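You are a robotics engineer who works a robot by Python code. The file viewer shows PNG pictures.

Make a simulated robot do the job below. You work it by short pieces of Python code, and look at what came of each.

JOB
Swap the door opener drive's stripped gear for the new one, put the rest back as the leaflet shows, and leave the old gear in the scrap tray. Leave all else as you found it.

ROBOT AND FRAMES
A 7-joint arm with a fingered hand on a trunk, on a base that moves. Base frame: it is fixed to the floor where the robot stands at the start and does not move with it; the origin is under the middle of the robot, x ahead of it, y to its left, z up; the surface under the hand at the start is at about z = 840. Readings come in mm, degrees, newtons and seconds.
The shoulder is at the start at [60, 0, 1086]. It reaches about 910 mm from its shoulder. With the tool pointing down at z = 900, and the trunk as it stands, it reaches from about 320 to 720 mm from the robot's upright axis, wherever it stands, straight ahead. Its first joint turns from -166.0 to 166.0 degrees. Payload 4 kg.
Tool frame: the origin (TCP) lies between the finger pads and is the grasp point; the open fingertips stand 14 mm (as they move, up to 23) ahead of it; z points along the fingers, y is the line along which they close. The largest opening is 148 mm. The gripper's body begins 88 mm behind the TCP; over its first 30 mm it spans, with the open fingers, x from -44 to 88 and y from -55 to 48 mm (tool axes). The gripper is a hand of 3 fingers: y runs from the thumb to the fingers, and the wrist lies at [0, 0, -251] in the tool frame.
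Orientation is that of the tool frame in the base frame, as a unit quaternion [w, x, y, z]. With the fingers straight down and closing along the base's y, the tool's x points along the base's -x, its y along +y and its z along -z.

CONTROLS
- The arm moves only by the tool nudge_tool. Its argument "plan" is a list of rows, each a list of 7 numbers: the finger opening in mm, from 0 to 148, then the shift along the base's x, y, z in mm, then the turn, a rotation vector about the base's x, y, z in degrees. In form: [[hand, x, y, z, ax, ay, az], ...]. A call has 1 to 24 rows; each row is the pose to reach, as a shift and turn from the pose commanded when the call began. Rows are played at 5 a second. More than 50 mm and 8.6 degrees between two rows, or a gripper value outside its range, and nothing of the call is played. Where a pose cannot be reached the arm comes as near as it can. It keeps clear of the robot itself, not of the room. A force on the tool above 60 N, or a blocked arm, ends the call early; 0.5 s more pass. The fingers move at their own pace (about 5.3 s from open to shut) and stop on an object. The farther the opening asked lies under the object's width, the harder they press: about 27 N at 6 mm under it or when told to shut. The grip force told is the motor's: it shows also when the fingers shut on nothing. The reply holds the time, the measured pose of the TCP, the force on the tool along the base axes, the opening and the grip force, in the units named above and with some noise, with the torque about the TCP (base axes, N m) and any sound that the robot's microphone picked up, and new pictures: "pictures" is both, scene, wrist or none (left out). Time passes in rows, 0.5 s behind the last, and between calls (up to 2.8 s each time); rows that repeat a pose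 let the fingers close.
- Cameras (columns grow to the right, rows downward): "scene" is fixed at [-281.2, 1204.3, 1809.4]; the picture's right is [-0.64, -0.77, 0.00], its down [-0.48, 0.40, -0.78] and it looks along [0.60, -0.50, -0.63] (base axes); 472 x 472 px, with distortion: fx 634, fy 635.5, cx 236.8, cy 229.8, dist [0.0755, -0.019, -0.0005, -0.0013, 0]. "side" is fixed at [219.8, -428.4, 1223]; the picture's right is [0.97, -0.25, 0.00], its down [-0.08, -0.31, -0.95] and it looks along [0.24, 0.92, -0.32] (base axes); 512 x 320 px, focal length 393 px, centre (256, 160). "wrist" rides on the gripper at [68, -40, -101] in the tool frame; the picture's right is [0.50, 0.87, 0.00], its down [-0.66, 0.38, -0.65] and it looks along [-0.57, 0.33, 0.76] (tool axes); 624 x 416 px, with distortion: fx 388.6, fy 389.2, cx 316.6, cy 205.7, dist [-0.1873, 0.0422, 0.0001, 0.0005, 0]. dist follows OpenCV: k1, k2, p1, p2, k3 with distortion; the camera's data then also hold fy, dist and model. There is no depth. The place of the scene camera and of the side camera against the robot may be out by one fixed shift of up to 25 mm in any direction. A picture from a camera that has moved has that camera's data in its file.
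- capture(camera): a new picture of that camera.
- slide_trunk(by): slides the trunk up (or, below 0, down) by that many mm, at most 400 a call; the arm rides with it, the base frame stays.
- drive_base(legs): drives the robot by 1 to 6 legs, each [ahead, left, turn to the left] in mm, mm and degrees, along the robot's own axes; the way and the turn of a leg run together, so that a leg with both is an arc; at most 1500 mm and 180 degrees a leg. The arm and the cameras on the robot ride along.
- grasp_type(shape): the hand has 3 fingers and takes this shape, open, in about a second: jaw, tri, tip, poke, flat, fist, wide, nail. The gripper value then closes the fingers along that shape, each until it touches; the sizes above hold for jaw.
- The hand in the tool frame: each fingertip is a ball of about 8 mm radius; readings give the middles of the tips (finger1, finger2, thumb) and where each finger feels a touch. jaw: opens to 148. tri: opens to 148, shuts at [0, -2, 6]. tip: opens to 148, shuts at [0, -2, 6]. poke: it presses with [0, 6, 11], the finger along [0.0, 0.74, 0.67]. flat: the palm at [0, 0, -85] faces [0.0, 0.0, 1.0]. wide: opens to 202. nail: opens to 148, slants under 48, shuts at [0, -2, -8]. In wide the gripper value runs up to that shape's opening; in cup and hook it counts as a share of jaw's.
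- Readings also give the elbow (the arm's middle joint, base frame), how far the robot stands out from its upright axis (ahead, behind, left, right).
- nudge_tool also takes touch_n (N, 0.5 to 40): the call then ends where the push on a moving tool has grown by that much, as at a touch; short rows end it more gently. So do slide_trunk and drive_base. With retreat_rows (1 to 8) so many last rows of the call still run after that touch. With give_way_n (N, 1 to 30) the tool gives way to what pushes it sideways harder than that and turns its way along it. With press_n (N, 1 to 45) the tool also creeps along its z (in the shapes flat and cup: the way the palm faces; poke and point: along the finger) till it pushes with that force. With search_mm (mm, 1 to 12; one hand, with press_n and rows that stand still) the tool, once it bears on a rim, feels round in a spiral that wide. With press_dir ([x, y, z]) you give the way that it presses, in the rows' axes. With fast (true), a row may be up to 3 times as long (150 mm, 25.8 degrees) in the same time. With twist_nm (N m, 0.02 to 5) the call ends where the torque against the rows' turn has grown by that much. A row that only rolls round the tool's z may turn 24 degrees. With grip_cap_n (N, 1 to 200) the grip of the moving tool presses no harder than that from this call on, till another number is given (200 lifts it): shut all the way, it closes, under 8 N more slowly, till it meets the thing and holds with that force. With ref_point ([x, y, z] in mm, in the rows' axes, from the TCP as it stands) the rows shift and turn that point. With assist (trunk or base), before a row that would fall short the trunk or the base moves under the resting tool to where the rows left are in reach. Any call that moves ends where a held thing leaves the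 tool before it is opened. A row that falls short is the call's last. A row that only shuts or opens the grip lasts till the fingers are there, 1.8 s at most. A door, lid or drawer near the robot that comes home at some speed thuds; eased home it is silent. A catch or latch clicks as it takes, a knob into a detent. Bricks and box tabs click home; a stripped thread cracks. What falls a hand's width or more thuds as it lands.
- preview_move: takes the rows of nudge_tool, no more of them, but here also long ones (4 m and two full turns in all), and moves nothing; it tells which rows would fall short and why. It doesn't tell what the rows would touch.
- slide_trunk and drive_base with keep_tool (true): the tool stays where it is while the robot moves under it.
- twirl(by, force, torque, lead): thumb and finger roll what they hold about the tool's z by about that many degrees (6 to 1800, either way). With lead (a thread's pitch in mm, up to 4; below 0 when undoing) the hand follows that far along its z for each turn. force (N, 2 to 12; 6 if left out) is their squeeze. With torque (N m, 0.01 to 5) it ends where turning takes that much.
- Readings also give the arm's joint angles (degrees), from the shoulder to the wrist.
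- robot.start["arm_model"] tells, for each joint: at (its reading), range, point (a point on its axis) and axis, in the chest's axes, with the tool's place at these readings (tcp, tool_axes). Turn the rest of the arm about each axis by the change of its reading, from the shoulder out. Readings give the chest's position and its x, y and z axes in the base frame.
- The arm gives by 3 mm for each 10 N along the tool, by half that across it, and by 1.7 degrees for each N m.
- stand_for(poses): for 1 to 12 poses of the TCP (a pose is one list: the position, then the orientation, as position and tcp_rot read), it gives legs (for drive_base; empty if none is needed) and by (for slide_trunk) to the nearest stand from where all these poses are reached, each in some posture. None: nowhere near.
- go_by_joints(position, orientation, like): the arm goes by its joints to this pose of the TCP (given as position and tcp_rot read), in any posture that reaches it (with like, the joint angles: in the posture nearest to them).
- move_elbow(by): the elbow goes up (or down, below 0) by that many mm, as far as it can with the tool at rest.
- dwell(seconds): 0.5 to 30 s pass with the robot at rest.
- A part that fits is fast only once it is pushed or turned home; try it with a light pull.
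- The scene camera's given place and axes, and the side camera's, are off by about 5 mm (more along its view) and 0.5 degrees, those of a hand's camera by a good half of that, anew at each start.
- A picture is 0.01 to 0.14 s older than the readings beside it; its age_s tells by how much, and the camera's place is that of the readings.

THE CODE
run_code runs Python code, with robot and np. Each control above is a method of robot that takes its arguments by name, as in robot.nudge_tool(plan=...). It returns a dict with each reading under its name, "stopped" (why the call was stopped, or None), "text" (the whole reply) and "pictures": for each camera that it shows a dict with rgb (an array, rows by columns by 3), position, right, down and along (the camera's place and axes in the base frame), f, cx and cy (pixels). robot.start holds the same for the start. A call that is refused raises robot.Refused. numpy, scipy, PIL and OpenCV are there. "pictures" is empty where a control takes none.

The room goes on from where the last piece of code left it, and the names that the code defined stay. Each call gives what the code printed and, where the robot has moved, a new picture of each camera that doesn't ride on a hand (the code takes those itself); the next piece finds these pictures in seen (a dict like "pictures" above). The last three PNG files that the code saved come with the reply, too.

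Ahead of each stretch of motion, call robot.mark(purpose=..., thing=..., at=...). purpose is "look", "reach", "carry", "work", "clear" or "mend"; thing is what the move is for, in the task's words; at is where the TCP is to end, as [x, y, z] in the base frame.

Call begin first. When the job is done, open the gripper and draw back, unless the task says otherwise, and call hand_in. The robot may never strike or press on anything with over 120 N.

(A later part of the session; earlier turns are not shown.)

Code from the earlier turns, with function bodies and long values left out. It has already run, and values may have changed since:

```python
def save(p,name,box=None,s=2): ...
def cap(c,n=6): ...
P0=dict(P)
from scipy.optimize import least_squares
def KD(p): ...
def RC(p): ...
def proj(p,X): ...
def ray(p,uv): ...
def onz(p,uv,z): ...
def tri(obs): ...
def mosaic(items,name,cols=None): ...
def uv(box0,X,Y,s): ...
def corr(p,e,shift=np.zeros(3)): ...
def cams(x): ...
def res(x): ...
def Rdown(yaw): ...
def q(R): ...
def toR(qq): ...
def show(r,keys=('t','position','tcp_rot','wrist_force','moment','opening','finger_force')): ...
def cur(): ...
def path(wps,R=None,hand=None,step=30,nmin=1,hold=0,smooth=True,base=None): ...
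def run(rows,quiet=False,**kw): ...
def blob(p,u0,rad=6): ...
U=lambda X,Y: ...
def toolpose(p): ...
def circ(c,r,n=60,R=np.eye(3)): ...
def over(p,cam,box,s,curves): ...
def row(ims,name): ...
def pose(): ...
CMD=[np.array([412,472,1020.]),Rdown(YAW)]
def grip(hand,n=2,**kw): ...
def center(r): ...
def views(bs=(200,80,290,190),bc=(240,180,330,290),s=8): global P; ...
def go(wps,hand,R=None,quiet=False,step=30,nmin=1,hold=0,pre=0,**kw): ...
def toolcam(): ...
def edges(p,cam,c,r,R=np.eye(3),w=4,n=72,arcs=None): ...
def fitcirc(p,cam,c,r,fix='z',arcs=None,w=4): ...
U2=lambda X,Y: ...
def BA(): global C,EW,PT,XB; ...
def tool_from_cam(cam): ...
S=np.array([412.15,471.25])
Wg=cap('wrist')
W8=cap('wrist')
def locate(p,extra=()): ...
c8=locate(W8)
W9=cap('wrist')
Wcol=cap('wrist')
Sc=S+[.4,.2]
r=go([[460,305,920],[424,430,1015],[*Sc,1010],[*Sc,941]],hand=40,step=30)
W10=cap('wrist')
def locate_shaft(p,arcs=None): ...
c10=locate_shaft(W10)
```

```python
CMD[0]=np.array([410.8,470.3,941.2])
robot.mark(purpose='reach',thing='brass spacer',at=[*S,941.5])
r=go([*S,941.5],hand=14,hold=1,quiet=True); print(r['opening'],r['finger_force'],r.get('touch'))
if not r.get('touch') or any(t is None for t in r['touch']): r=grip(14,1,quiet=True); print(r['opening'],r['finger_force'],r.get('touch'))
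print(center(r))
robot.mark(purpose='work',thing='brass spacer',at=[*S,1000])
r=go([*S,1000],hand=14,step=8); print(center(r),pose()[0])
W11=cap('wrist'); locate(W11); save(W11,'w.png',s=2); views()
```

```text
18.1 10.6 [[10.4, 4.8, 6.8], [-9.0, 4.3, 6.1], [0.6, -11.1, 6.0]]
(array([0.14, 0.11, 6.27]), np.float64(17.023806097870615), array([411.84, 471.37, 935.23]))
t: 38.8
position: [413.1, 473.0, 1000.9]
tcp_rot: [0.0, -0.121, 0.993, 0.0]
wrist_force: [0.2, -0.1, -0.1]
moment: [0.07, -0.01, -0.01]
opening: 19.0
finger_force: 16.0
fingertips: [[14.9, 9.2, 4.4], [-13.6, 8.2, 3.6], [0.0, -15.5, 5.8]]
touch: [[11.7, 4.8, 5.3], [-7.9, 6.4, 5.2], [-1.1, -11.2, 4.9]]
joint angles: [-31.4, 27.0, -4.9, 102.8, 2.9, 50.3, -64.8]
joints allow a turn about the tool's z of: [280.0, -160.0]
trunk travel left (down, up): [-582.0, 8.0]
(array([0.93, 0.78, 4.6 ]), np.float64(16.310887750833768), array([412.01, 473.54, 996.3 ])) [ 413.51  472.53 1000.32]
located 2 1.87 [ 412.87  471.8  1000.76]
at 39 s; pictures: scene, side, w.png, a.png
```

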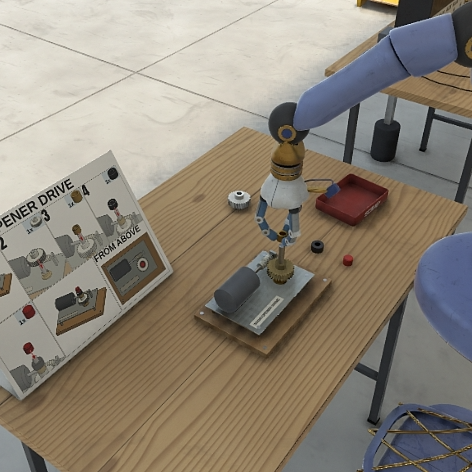

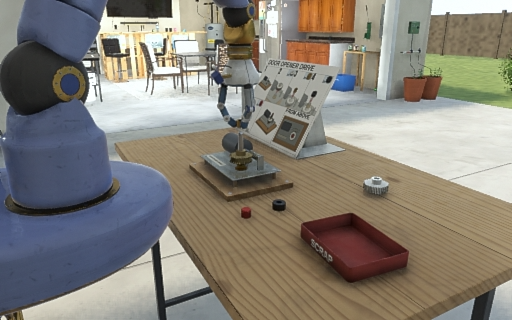

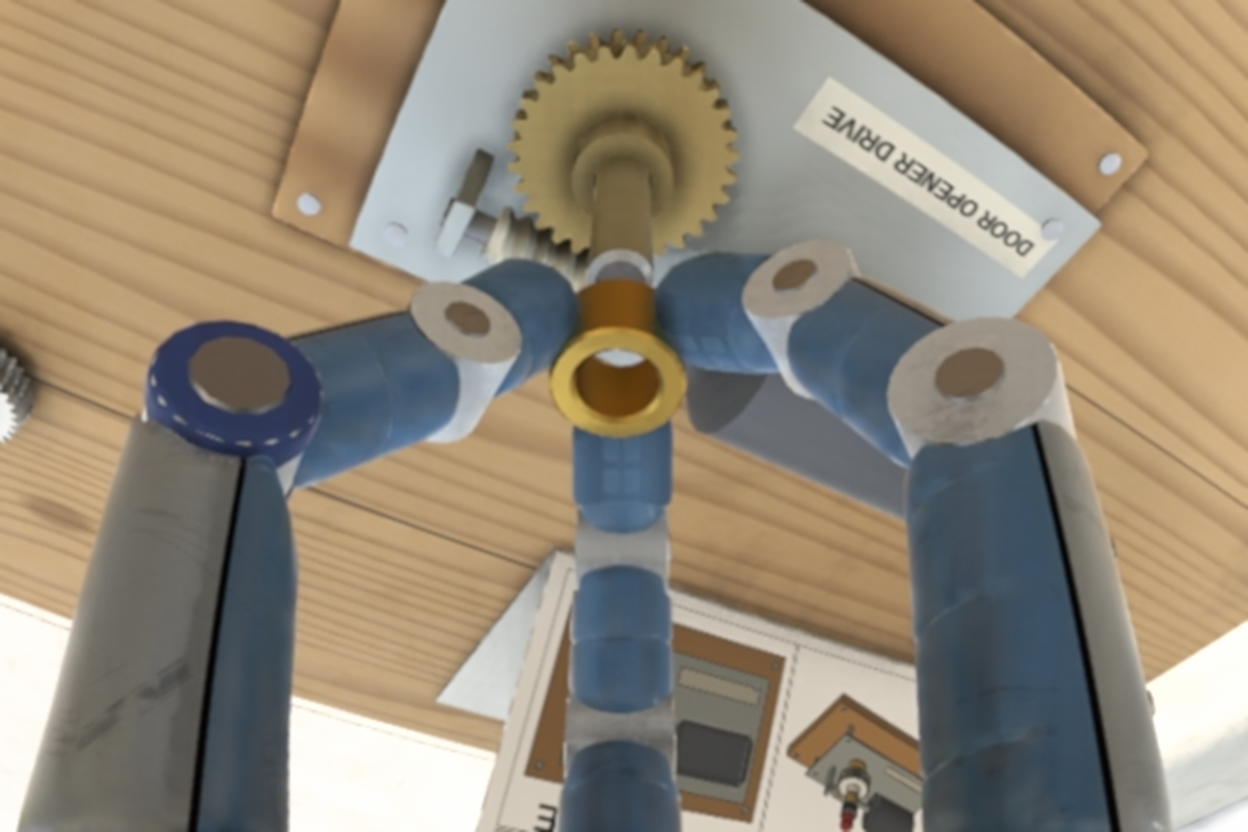

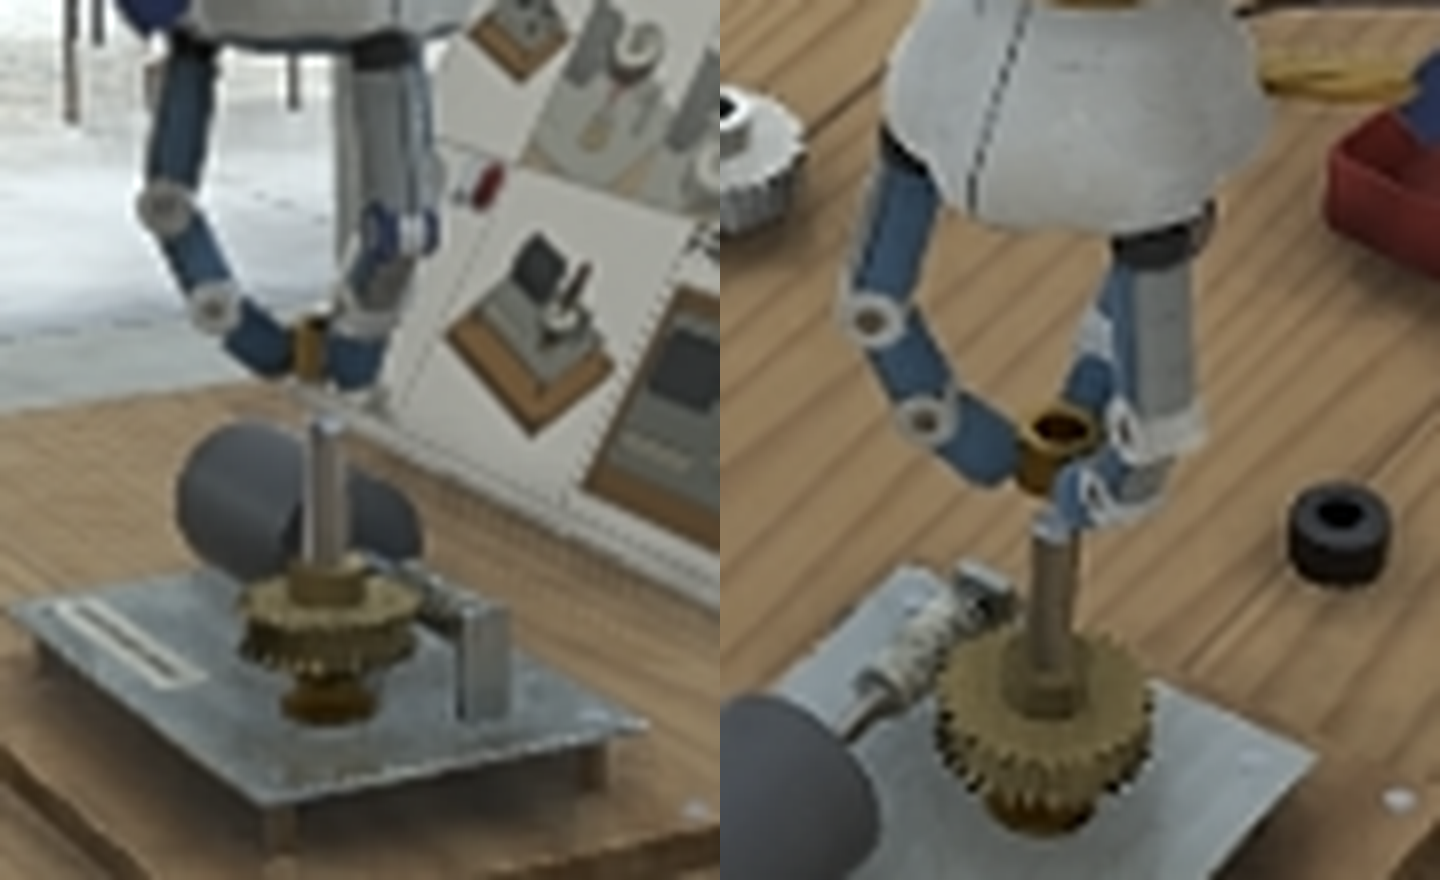

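```python
robot.mark(purpose='carry',thing='brass spacer',at=[535,322,854.5])
r=go([[512,350,975],[535,322,905],[535,322,863]],hand=14,step=35,quiet=True)
r=go([535,322,851],hand=14,step=3,touch_n=2.5); print(center(r),pose()[0])
W12=cap('wrist'); save(W12,'w.png',s=2)
views((250,140,340,240),(255,170,345,270))
```

```text
t: 43.4
position: [537.5, 322.9, 854.0]
tcp_rot: [0.0, -0.121, 0.993, -0.001]
wrist_force: [-1.5, -0.5, 1.0]
moment: [-0.03, -0.02, -0.02]
opening: 19.6
finger_force: 20.4
fingertips: [[14.0, 8.0, 5.1], [-13.1, 8.2, 3.8], [0.0, -15.5, 5.8]]
touch: [[10.1, 4.6, 4.4], [-9.1, 6.1, 3.0], [-1.1, -11.3, 6.9]]
joint angles: [-8.2, 47.7, -5.1, 96.9, 6.3, 35.7, -90.4]
joints allow a turn about the tool's z of: [300.0, -130.0]
trunk travel left (down, up): [-582.0, 8.0]
stopped in row 6: the force on the tool changed by as much as was asked; the commanded pose now lies on the row's line, as far along as the tool got
STOPPED stopped in row 6: the force on the tool changed by as much as was asked; the commanded pose now lies on the row's line, as far along as the tool got
(array([0.39, 0.19, 4.9 ]), np.float64(15.691805736356155), array([537.08, 322.98, 849.1 ])) [536.95 322.53 854.63]
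at 43 s; pictures: scene, side, w.png, a.png
```

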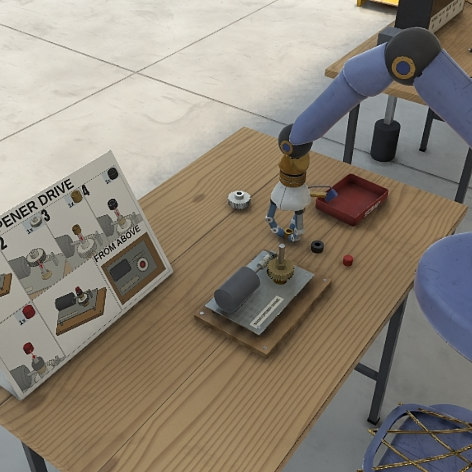

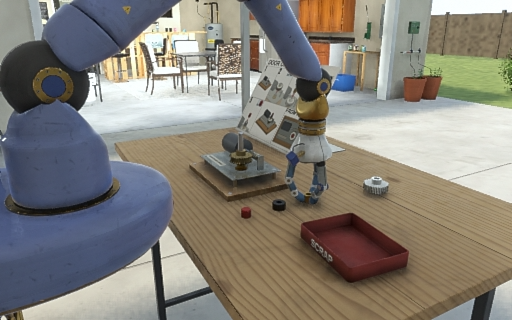

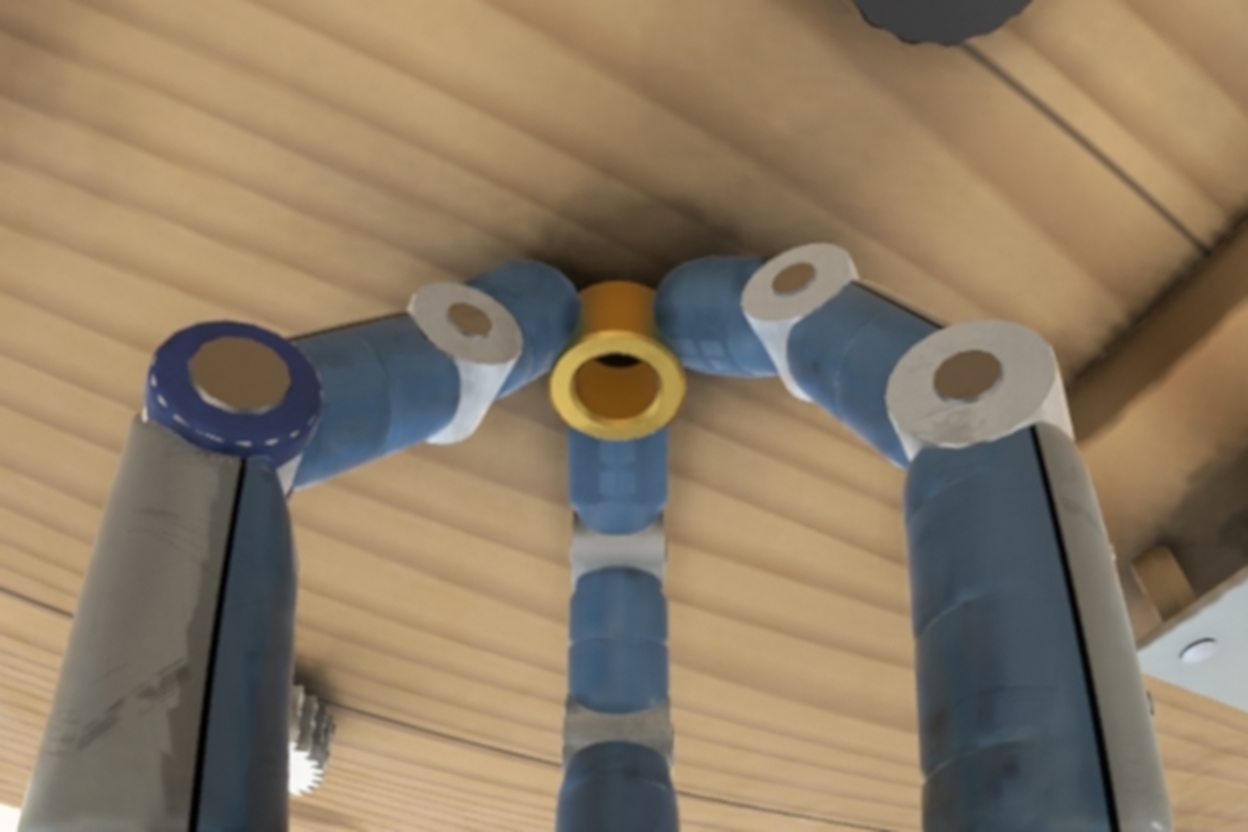

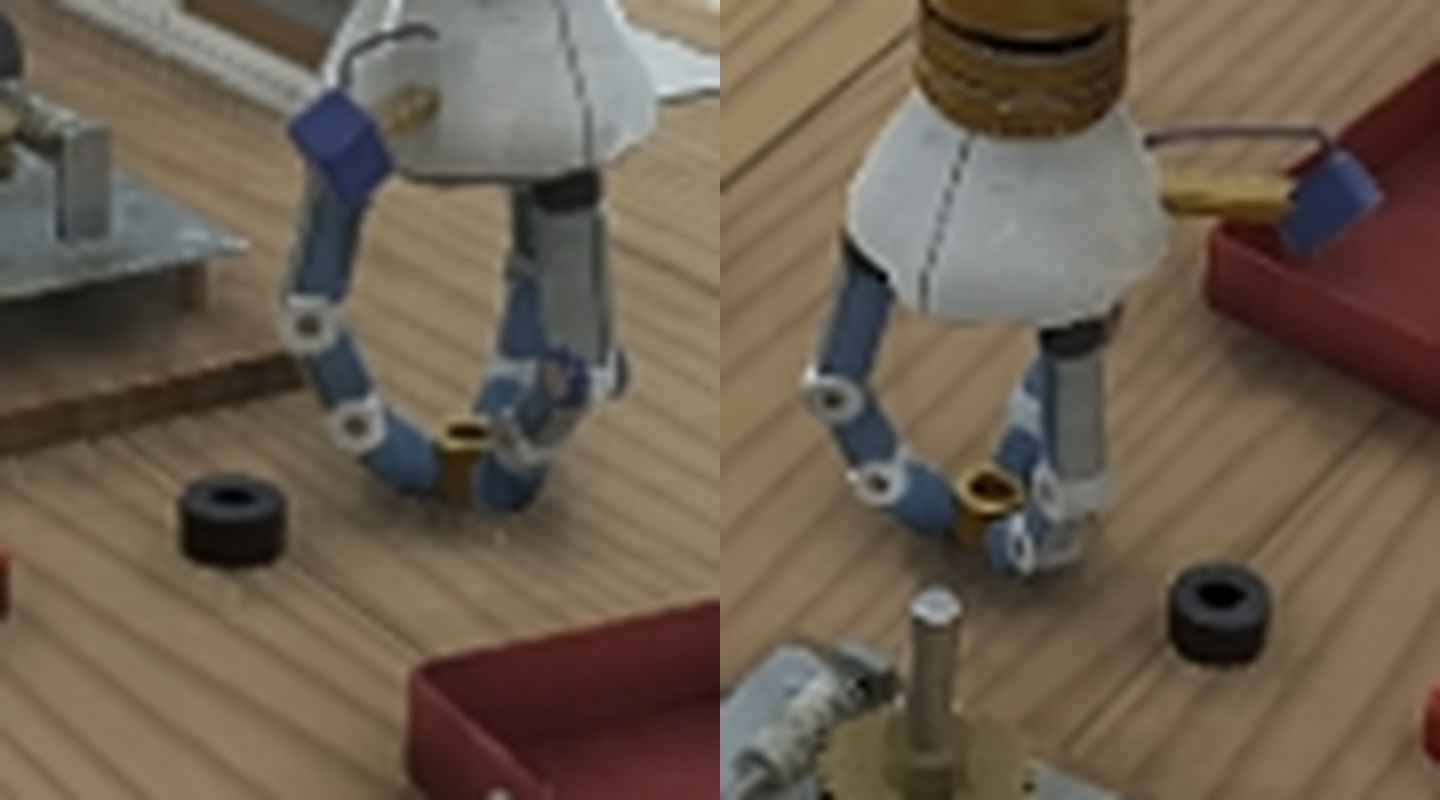

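```python
robot.mark(purpose='clear',thing='brass spacer',at=[535,322,854])
r=grip(38,1,quiet=True); print(r['opening'],CMD[0],r['position'],r['wrist_force'],r.get('touch'))
Wsp=cap('wrist')
robot.mark(purpose='reach',thing='old stripped gear',at=[*S,929])
r=go([[535,322,920],[440,437,1015],[*S,1010],[*S,931]],hand=38,step=30)
W13=cap('wrist'); c13=locate_shaft(W13)
mosaic([(Wsp,(200,50,420,330),3),(W13,(200,50,420,330),3)],'w.png'); views()
```

```text
36.4 [535.  322.  853.7] [537.4, 323.1, 853.6] [0.3, -0.7, -1.0] [[9.1, 4.5, 1.6], [-7.0, 4.4, 2.3], [0.8, -13.9, 1.6]]
t: 48.8
position: [412.7, 470.7, 932.0]
tcp_rot: [0.0, -0.121, 0.993, 0.0]
wrist_force: [0.0, -0.1, -1.2]
moment: [-0.01, 0.01, 0.0]
opening: 38.1
finger_force: 0.1
fingertips: [[24.3, 13.7, 6.4], [-24.4, 14.4, 5.9], [-0.9, -28.1, 6.5]]
joint angles: [-30.6, 34.3, -4.1, 105.3, 3.5, 40.6, -65.4]
joints allow a turn about the tool's z of: [280.0, -160.0]
trunk travel left (down, up): [-582.0, 8.0]
located 1 0.05 [413.44 470.5  931.79]
 shaft fit [412.24 471.32 971.55] 54 0.03 [411.61 470.74 972.2 ] 6.32 0.028
located 2 1.82 [413.56 470.54 932.24]
at 49 s; pictures: scene, side, w.png, a.png
```

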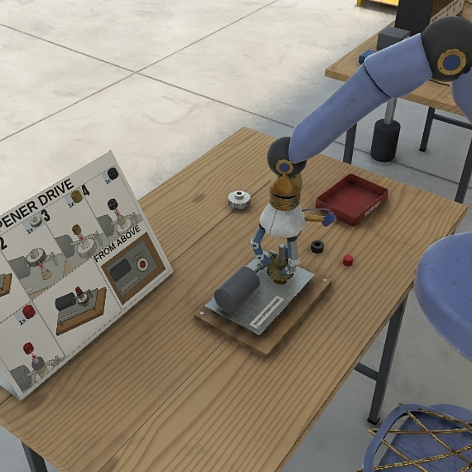

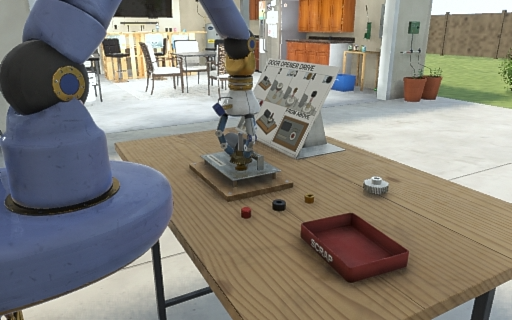

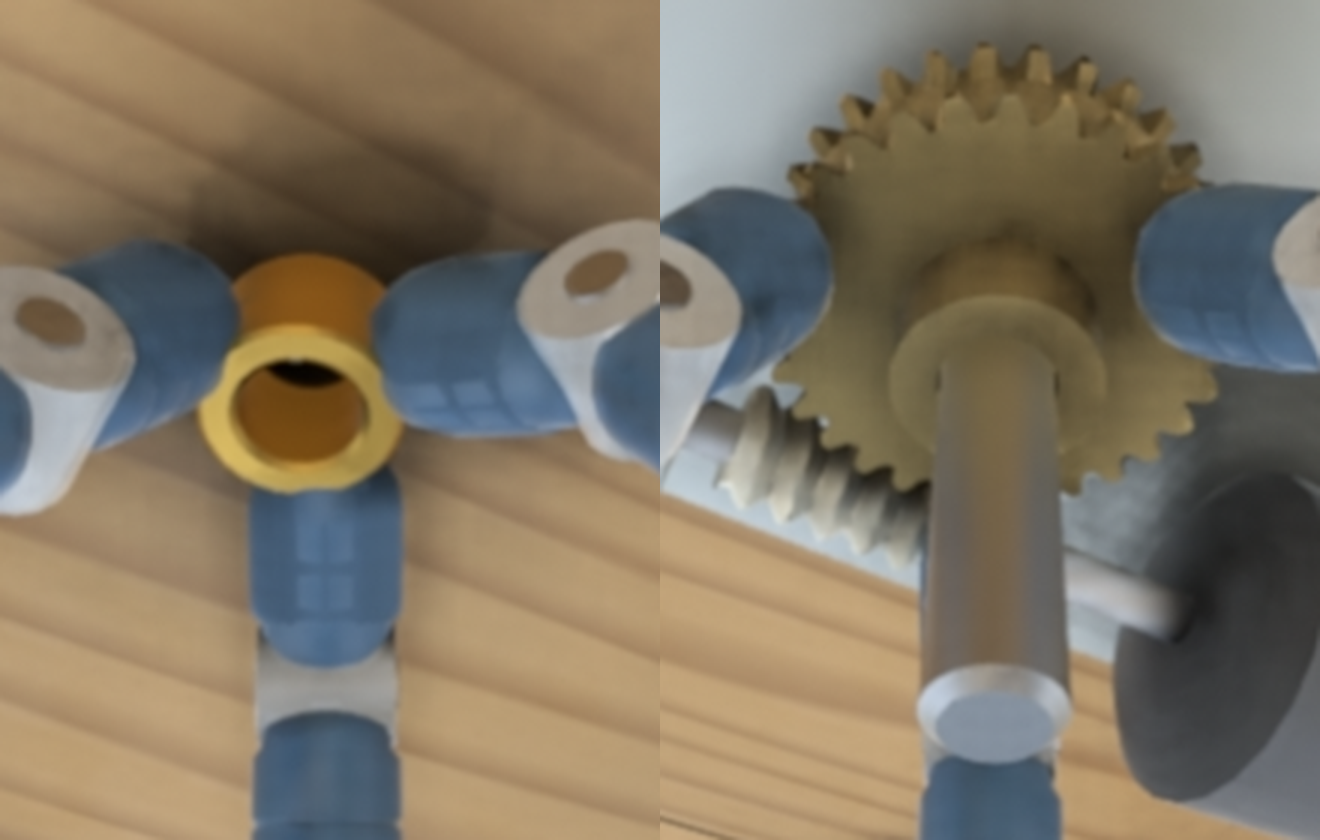

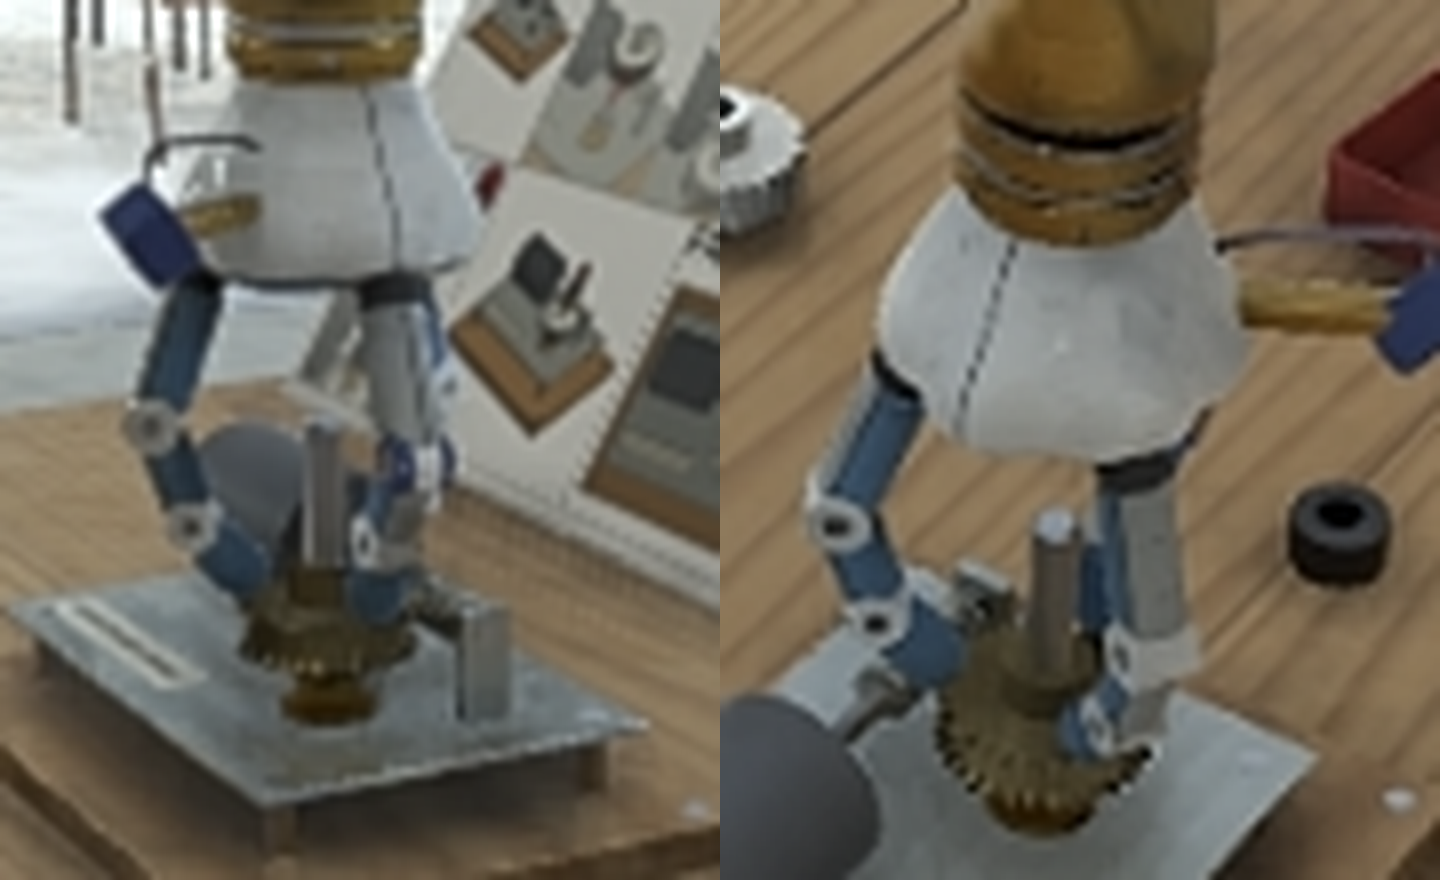

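```python
print('hub top',fitcirc(W13,c13,[*S,927],12,arcs=[(150,390)]))
CMD[0]=np.array([413.5,470.5,932.2])
robot.mark(purpose='reach',thing='old stripped gear',at=[*S,928.5])
r=go([*S,928.5],hand=15,nmin=2,hold=3); print(center(r))
W14=cap('wrist'); c14=locate_shaft(W14)
mosaic([(W13,(200,50,420,330),3),(W14,(200,50,420,330),3)],'w.png')
```

```text
hub top (array([412.57, 471.65, 927.  ]), 12.14, 48, 0.036)
t: 50.2
position: [411.8, 472.0, 929.8]
tcp_rot: [0.0, -0.121, 0.993, -0.001]
wrist_force: [0.1, -0.7, 5.8]
mean force: [0.34, -0.83, 5.55]
moment: [-0.07, 0.02, 0.0]
opening: 25.9
finger_force: 15.2
fingertips: [[15.1, 8.4, 4.0], [-13.6, 8.8, 3.6], [-1.0, -17.7, 4.9]]
touch: [[11.3, 6.4, 5.1], [-10.0, 5.2, 4.0], [-0.2, -15.0, 6.5]]
joint angles: [-31.0, 34.5, -4.1, 105.4, 3.4, 40.2, -65.0]
joints allow a turn about the tool's z of: [280.0, -160.0]
trunk travel left (down, up): [-582.0, 8.0]
(array([ 0.62, -0.68,  4.17]), np.float64(17.09302336954662), array([411.36, 471.18, 925.63]))
located 2 5.89 [411.57 472.01 928.58]
 shaft fit [411.93 471.57 970.98] 54 0.028 [410.66 470.45 972.2 ] 6.25 0.027
located 3 41.01 [412.22 472.14 929.05]
at 50 s; pictures: scene, side, w.png
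```

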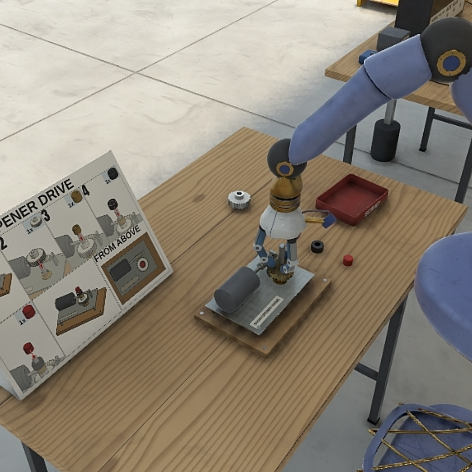

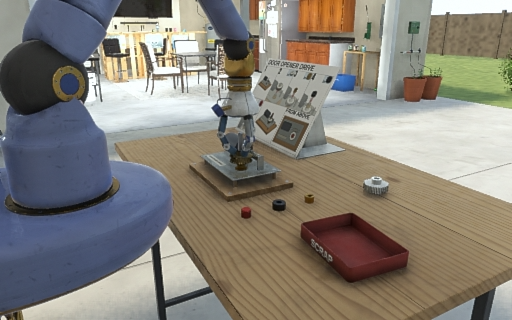

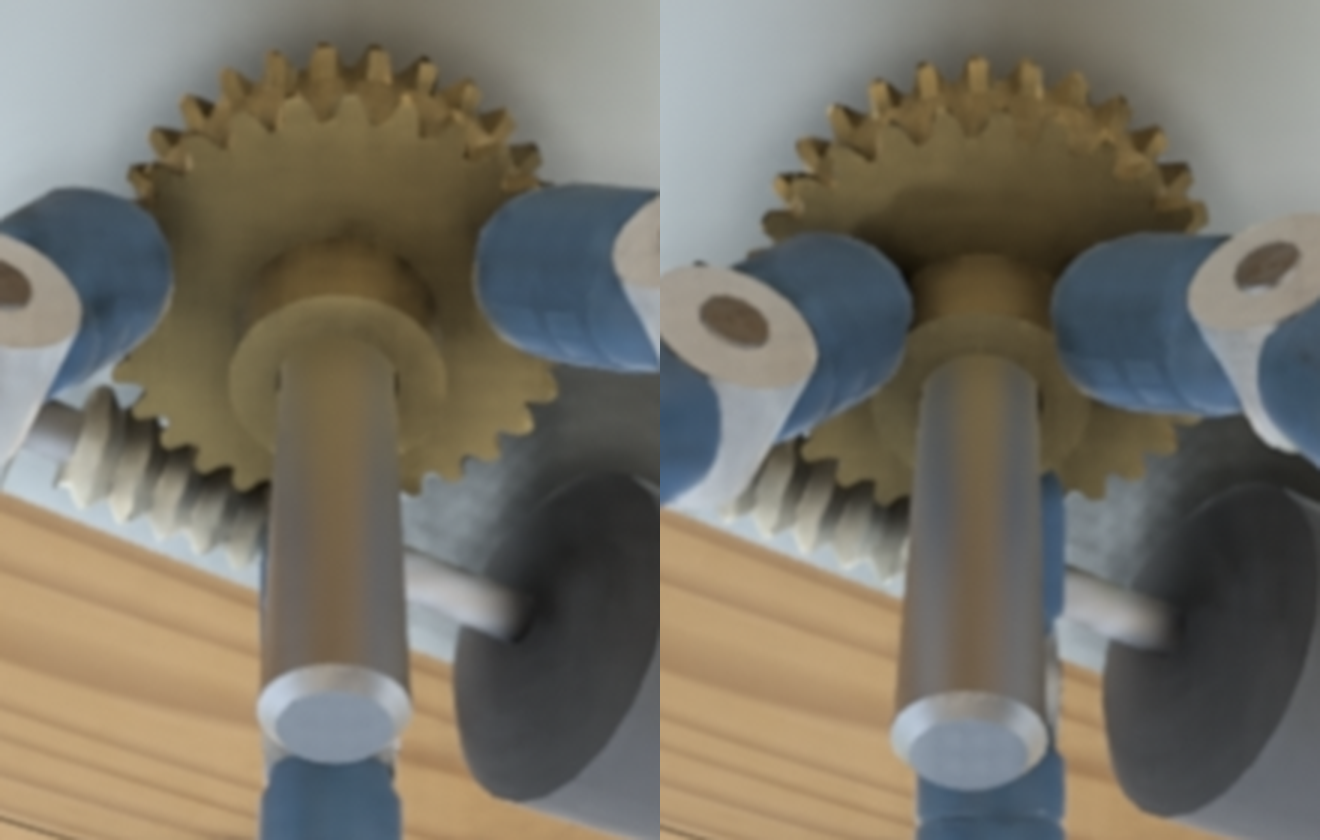

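```python
robot.mark(purpose='work',thing='old stripped gear',at=[*S,950])
r=go([*S,950],hand=15,step=5,touch_n=20); print(center(r))
W15=cap('wrist'); c15=locate(W15)
mosaic([(W14,(200,50,420,330),3),(W15,(200,50,420,330),3)],'w.png'); views()
```

```text
t: 52.0
position: [410.9, 472.6, 948.3]
tcp_rot: [0.0, -0.121, 0.993, -0.001]
wrist_force: [0.0, -1.8, -1.0]
moment: [-0.04, 0.0, -0.01]
opening: 25.3
finger_force: 27.1
fingertips: [[14.0, 7.0, 4.0], [-14.1, 7.2, 3.0], [-0.3, -17.6, 3.7]]
touch: [[10.3, 6.5, 3.5], [-9.5, 3.9, 3.9], [1.1, -12.8, 5.2]]
joint angles: [-31.0, 32.2, -4.1, 105.2, 3.0, 42.8, -64.6]
joints allow a turn about the tool's z of: [280.0, -160.0]
trunk travel left (down, up): [-582.0, 8.0]
(array([-0.11, -1.25,  3.57]), np.float64(16.346651614348737), array([411.31, 471.4 , 944.74]))
located 2 0.26 [411.21 472.1  949.07]
at 52 s; pictures: scene, side, w.png, a.png
```

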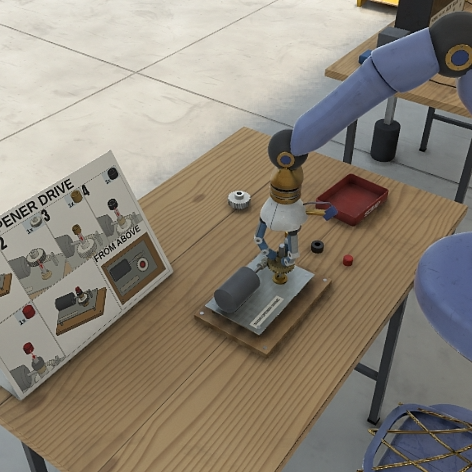

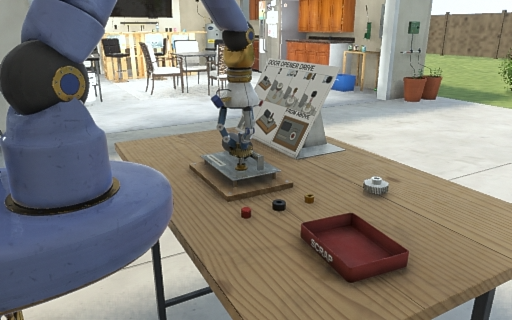

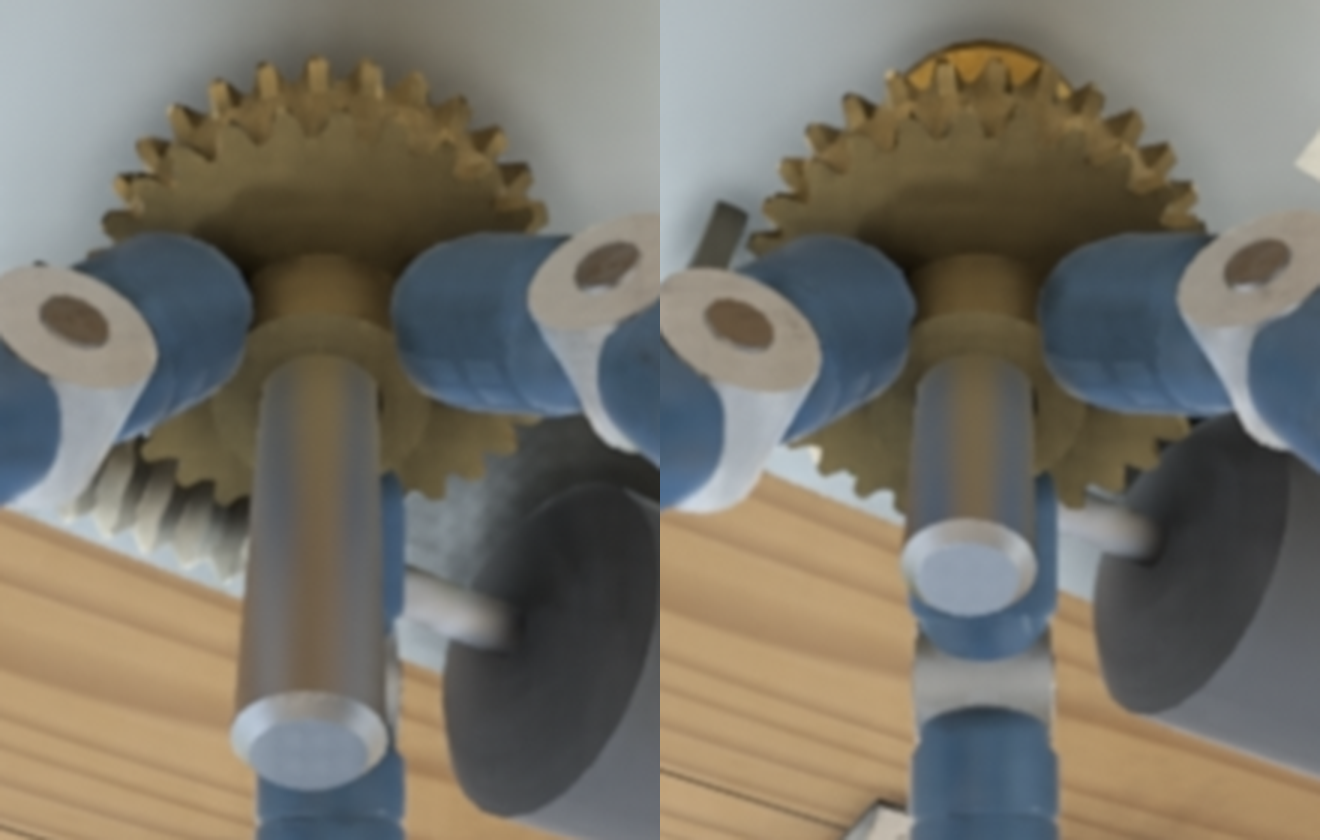

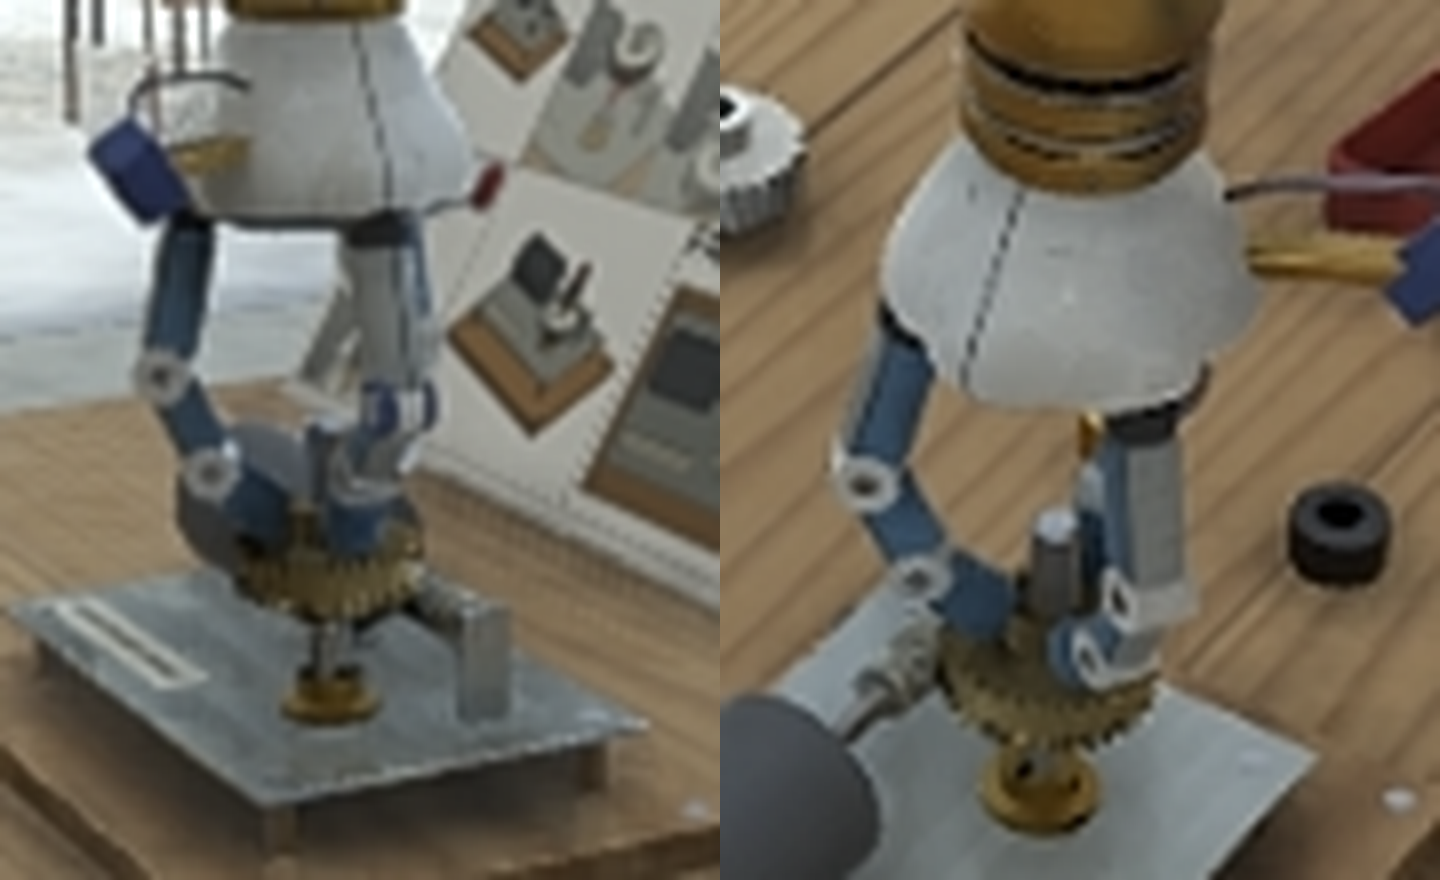

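```python
robot.mark(purpose='work',thing='old stripped gear',at=[*S,1025])
r=go([*S,1025],hand=15,step=12); print(center(r))
W16=cap('wrist'); c16=locate(W16); save(W16,'w.png',s=2)
P={c:cap(c,12) for c in ['scene','side']}
mosaic([(P['side'],(218,100,268,180),14),(P['scene'],(255,210,305,290),14)],'a.png')
```

```text
t: 54.2
position: [411.8, 474.0, 1023.3]
tcp_rot: [0.001, -0.121, 0.993, 0.0]
wrist_force: [-0.5, -0.5, 0.3]
moment: [0.0, 0.02, -0.01]
opening: 25.6
finger_force: 27.1
fingertips: [[14.0, 7.0, 4.0], [-14.9, 8.5, 3.5], [0.6, -17.1, 3.9]]
touch: [[10.4, 6.2, 4.0], [-9.2, 4.6, 4.4], [0.8, -13.5, 4.2]]
joint angles: [-30.9, 24.9, -3.9, 101.5, 2.0, 53.6, -63.8]
joints allow a turn about the tool's z of: [280.0, -160.0]
trunk travel left (down, up): [-582.0, 8.0]
(array([-0.88, -0.5 ,  3.8 ]), np.float64(16.66300218648108), array([ 412.78,  473.72, 1019.5 ]))
located 2 0.52 [ 411.41  472.82 1023.42]
at 54 s; pictures: scene, side, w.png, a.png
```

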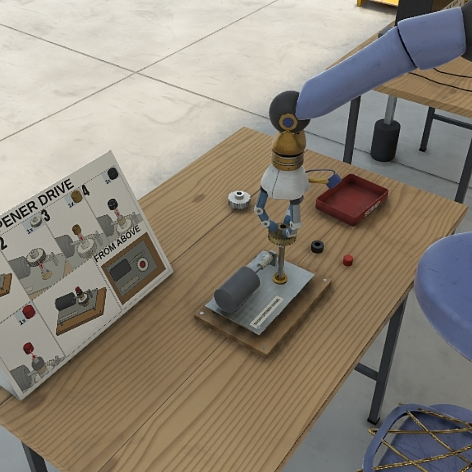

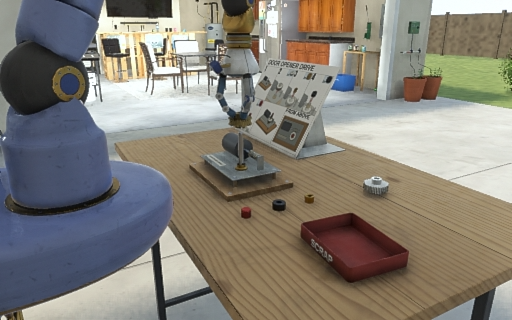

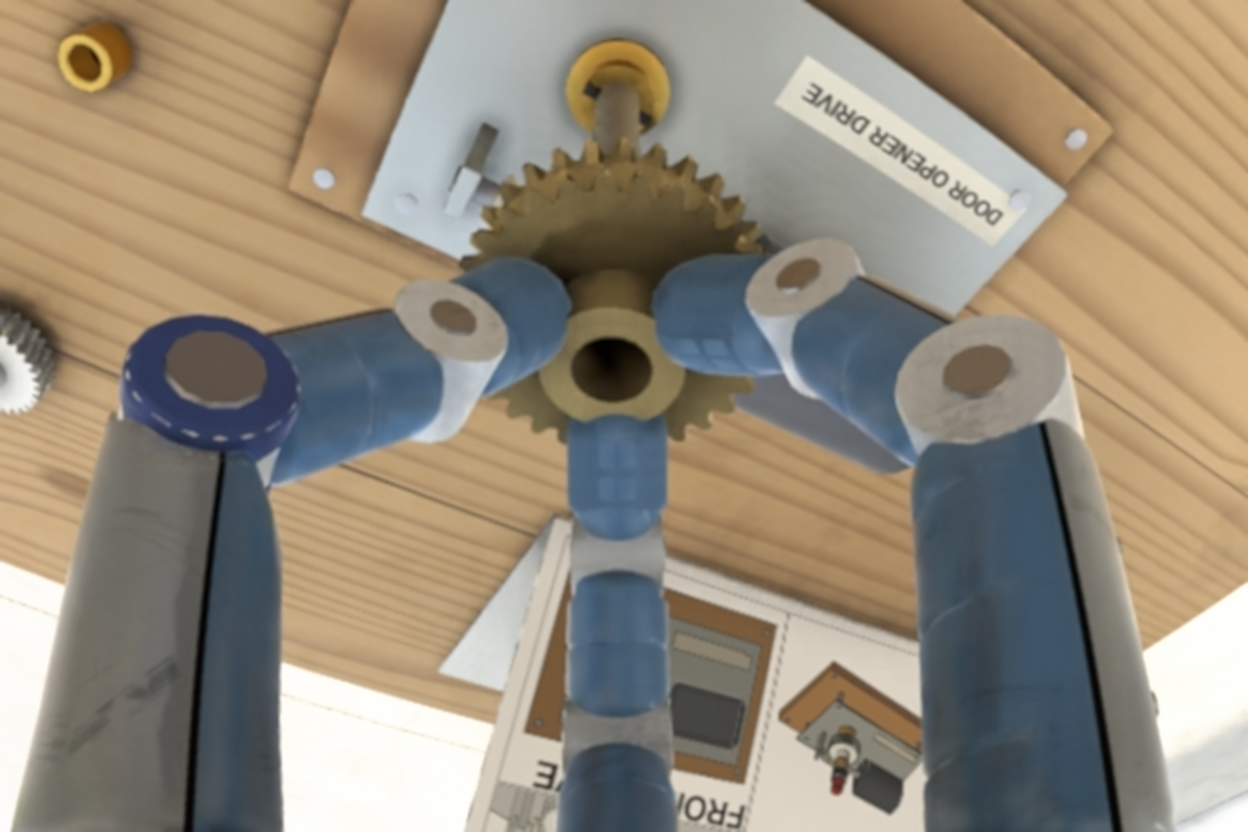

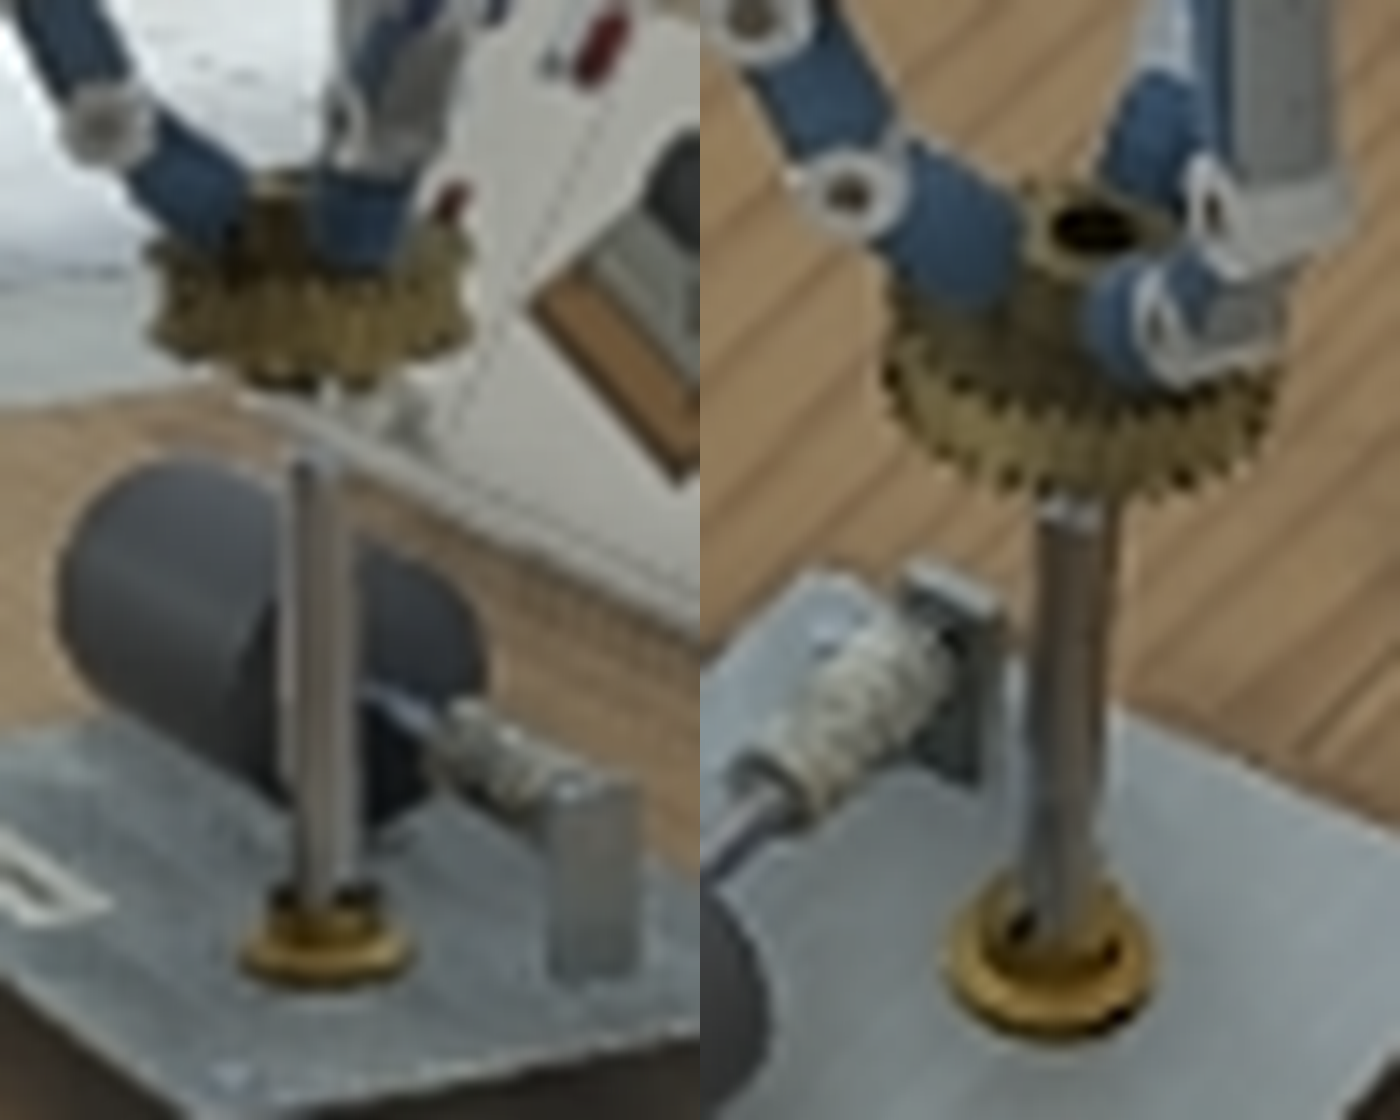

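```python
mosaic([(W16,(275,10,345,80),12)],'w.png')
Pold=P
mosaic([(P['side'],(224,110,256,136),22),(P['side'],(225,152,257,178),22),(P['scene'],(264,264,296,290),22),(P0['side'],(360,174,392,200),22)],'a.png',2)
mosaic([(P0['scene'],(15,235,75,295),12),(P['scene'],(222,184,258,220),20)],'b.png')
```

```text
at 54 s; pictures: w.png, a.png, b.png
```

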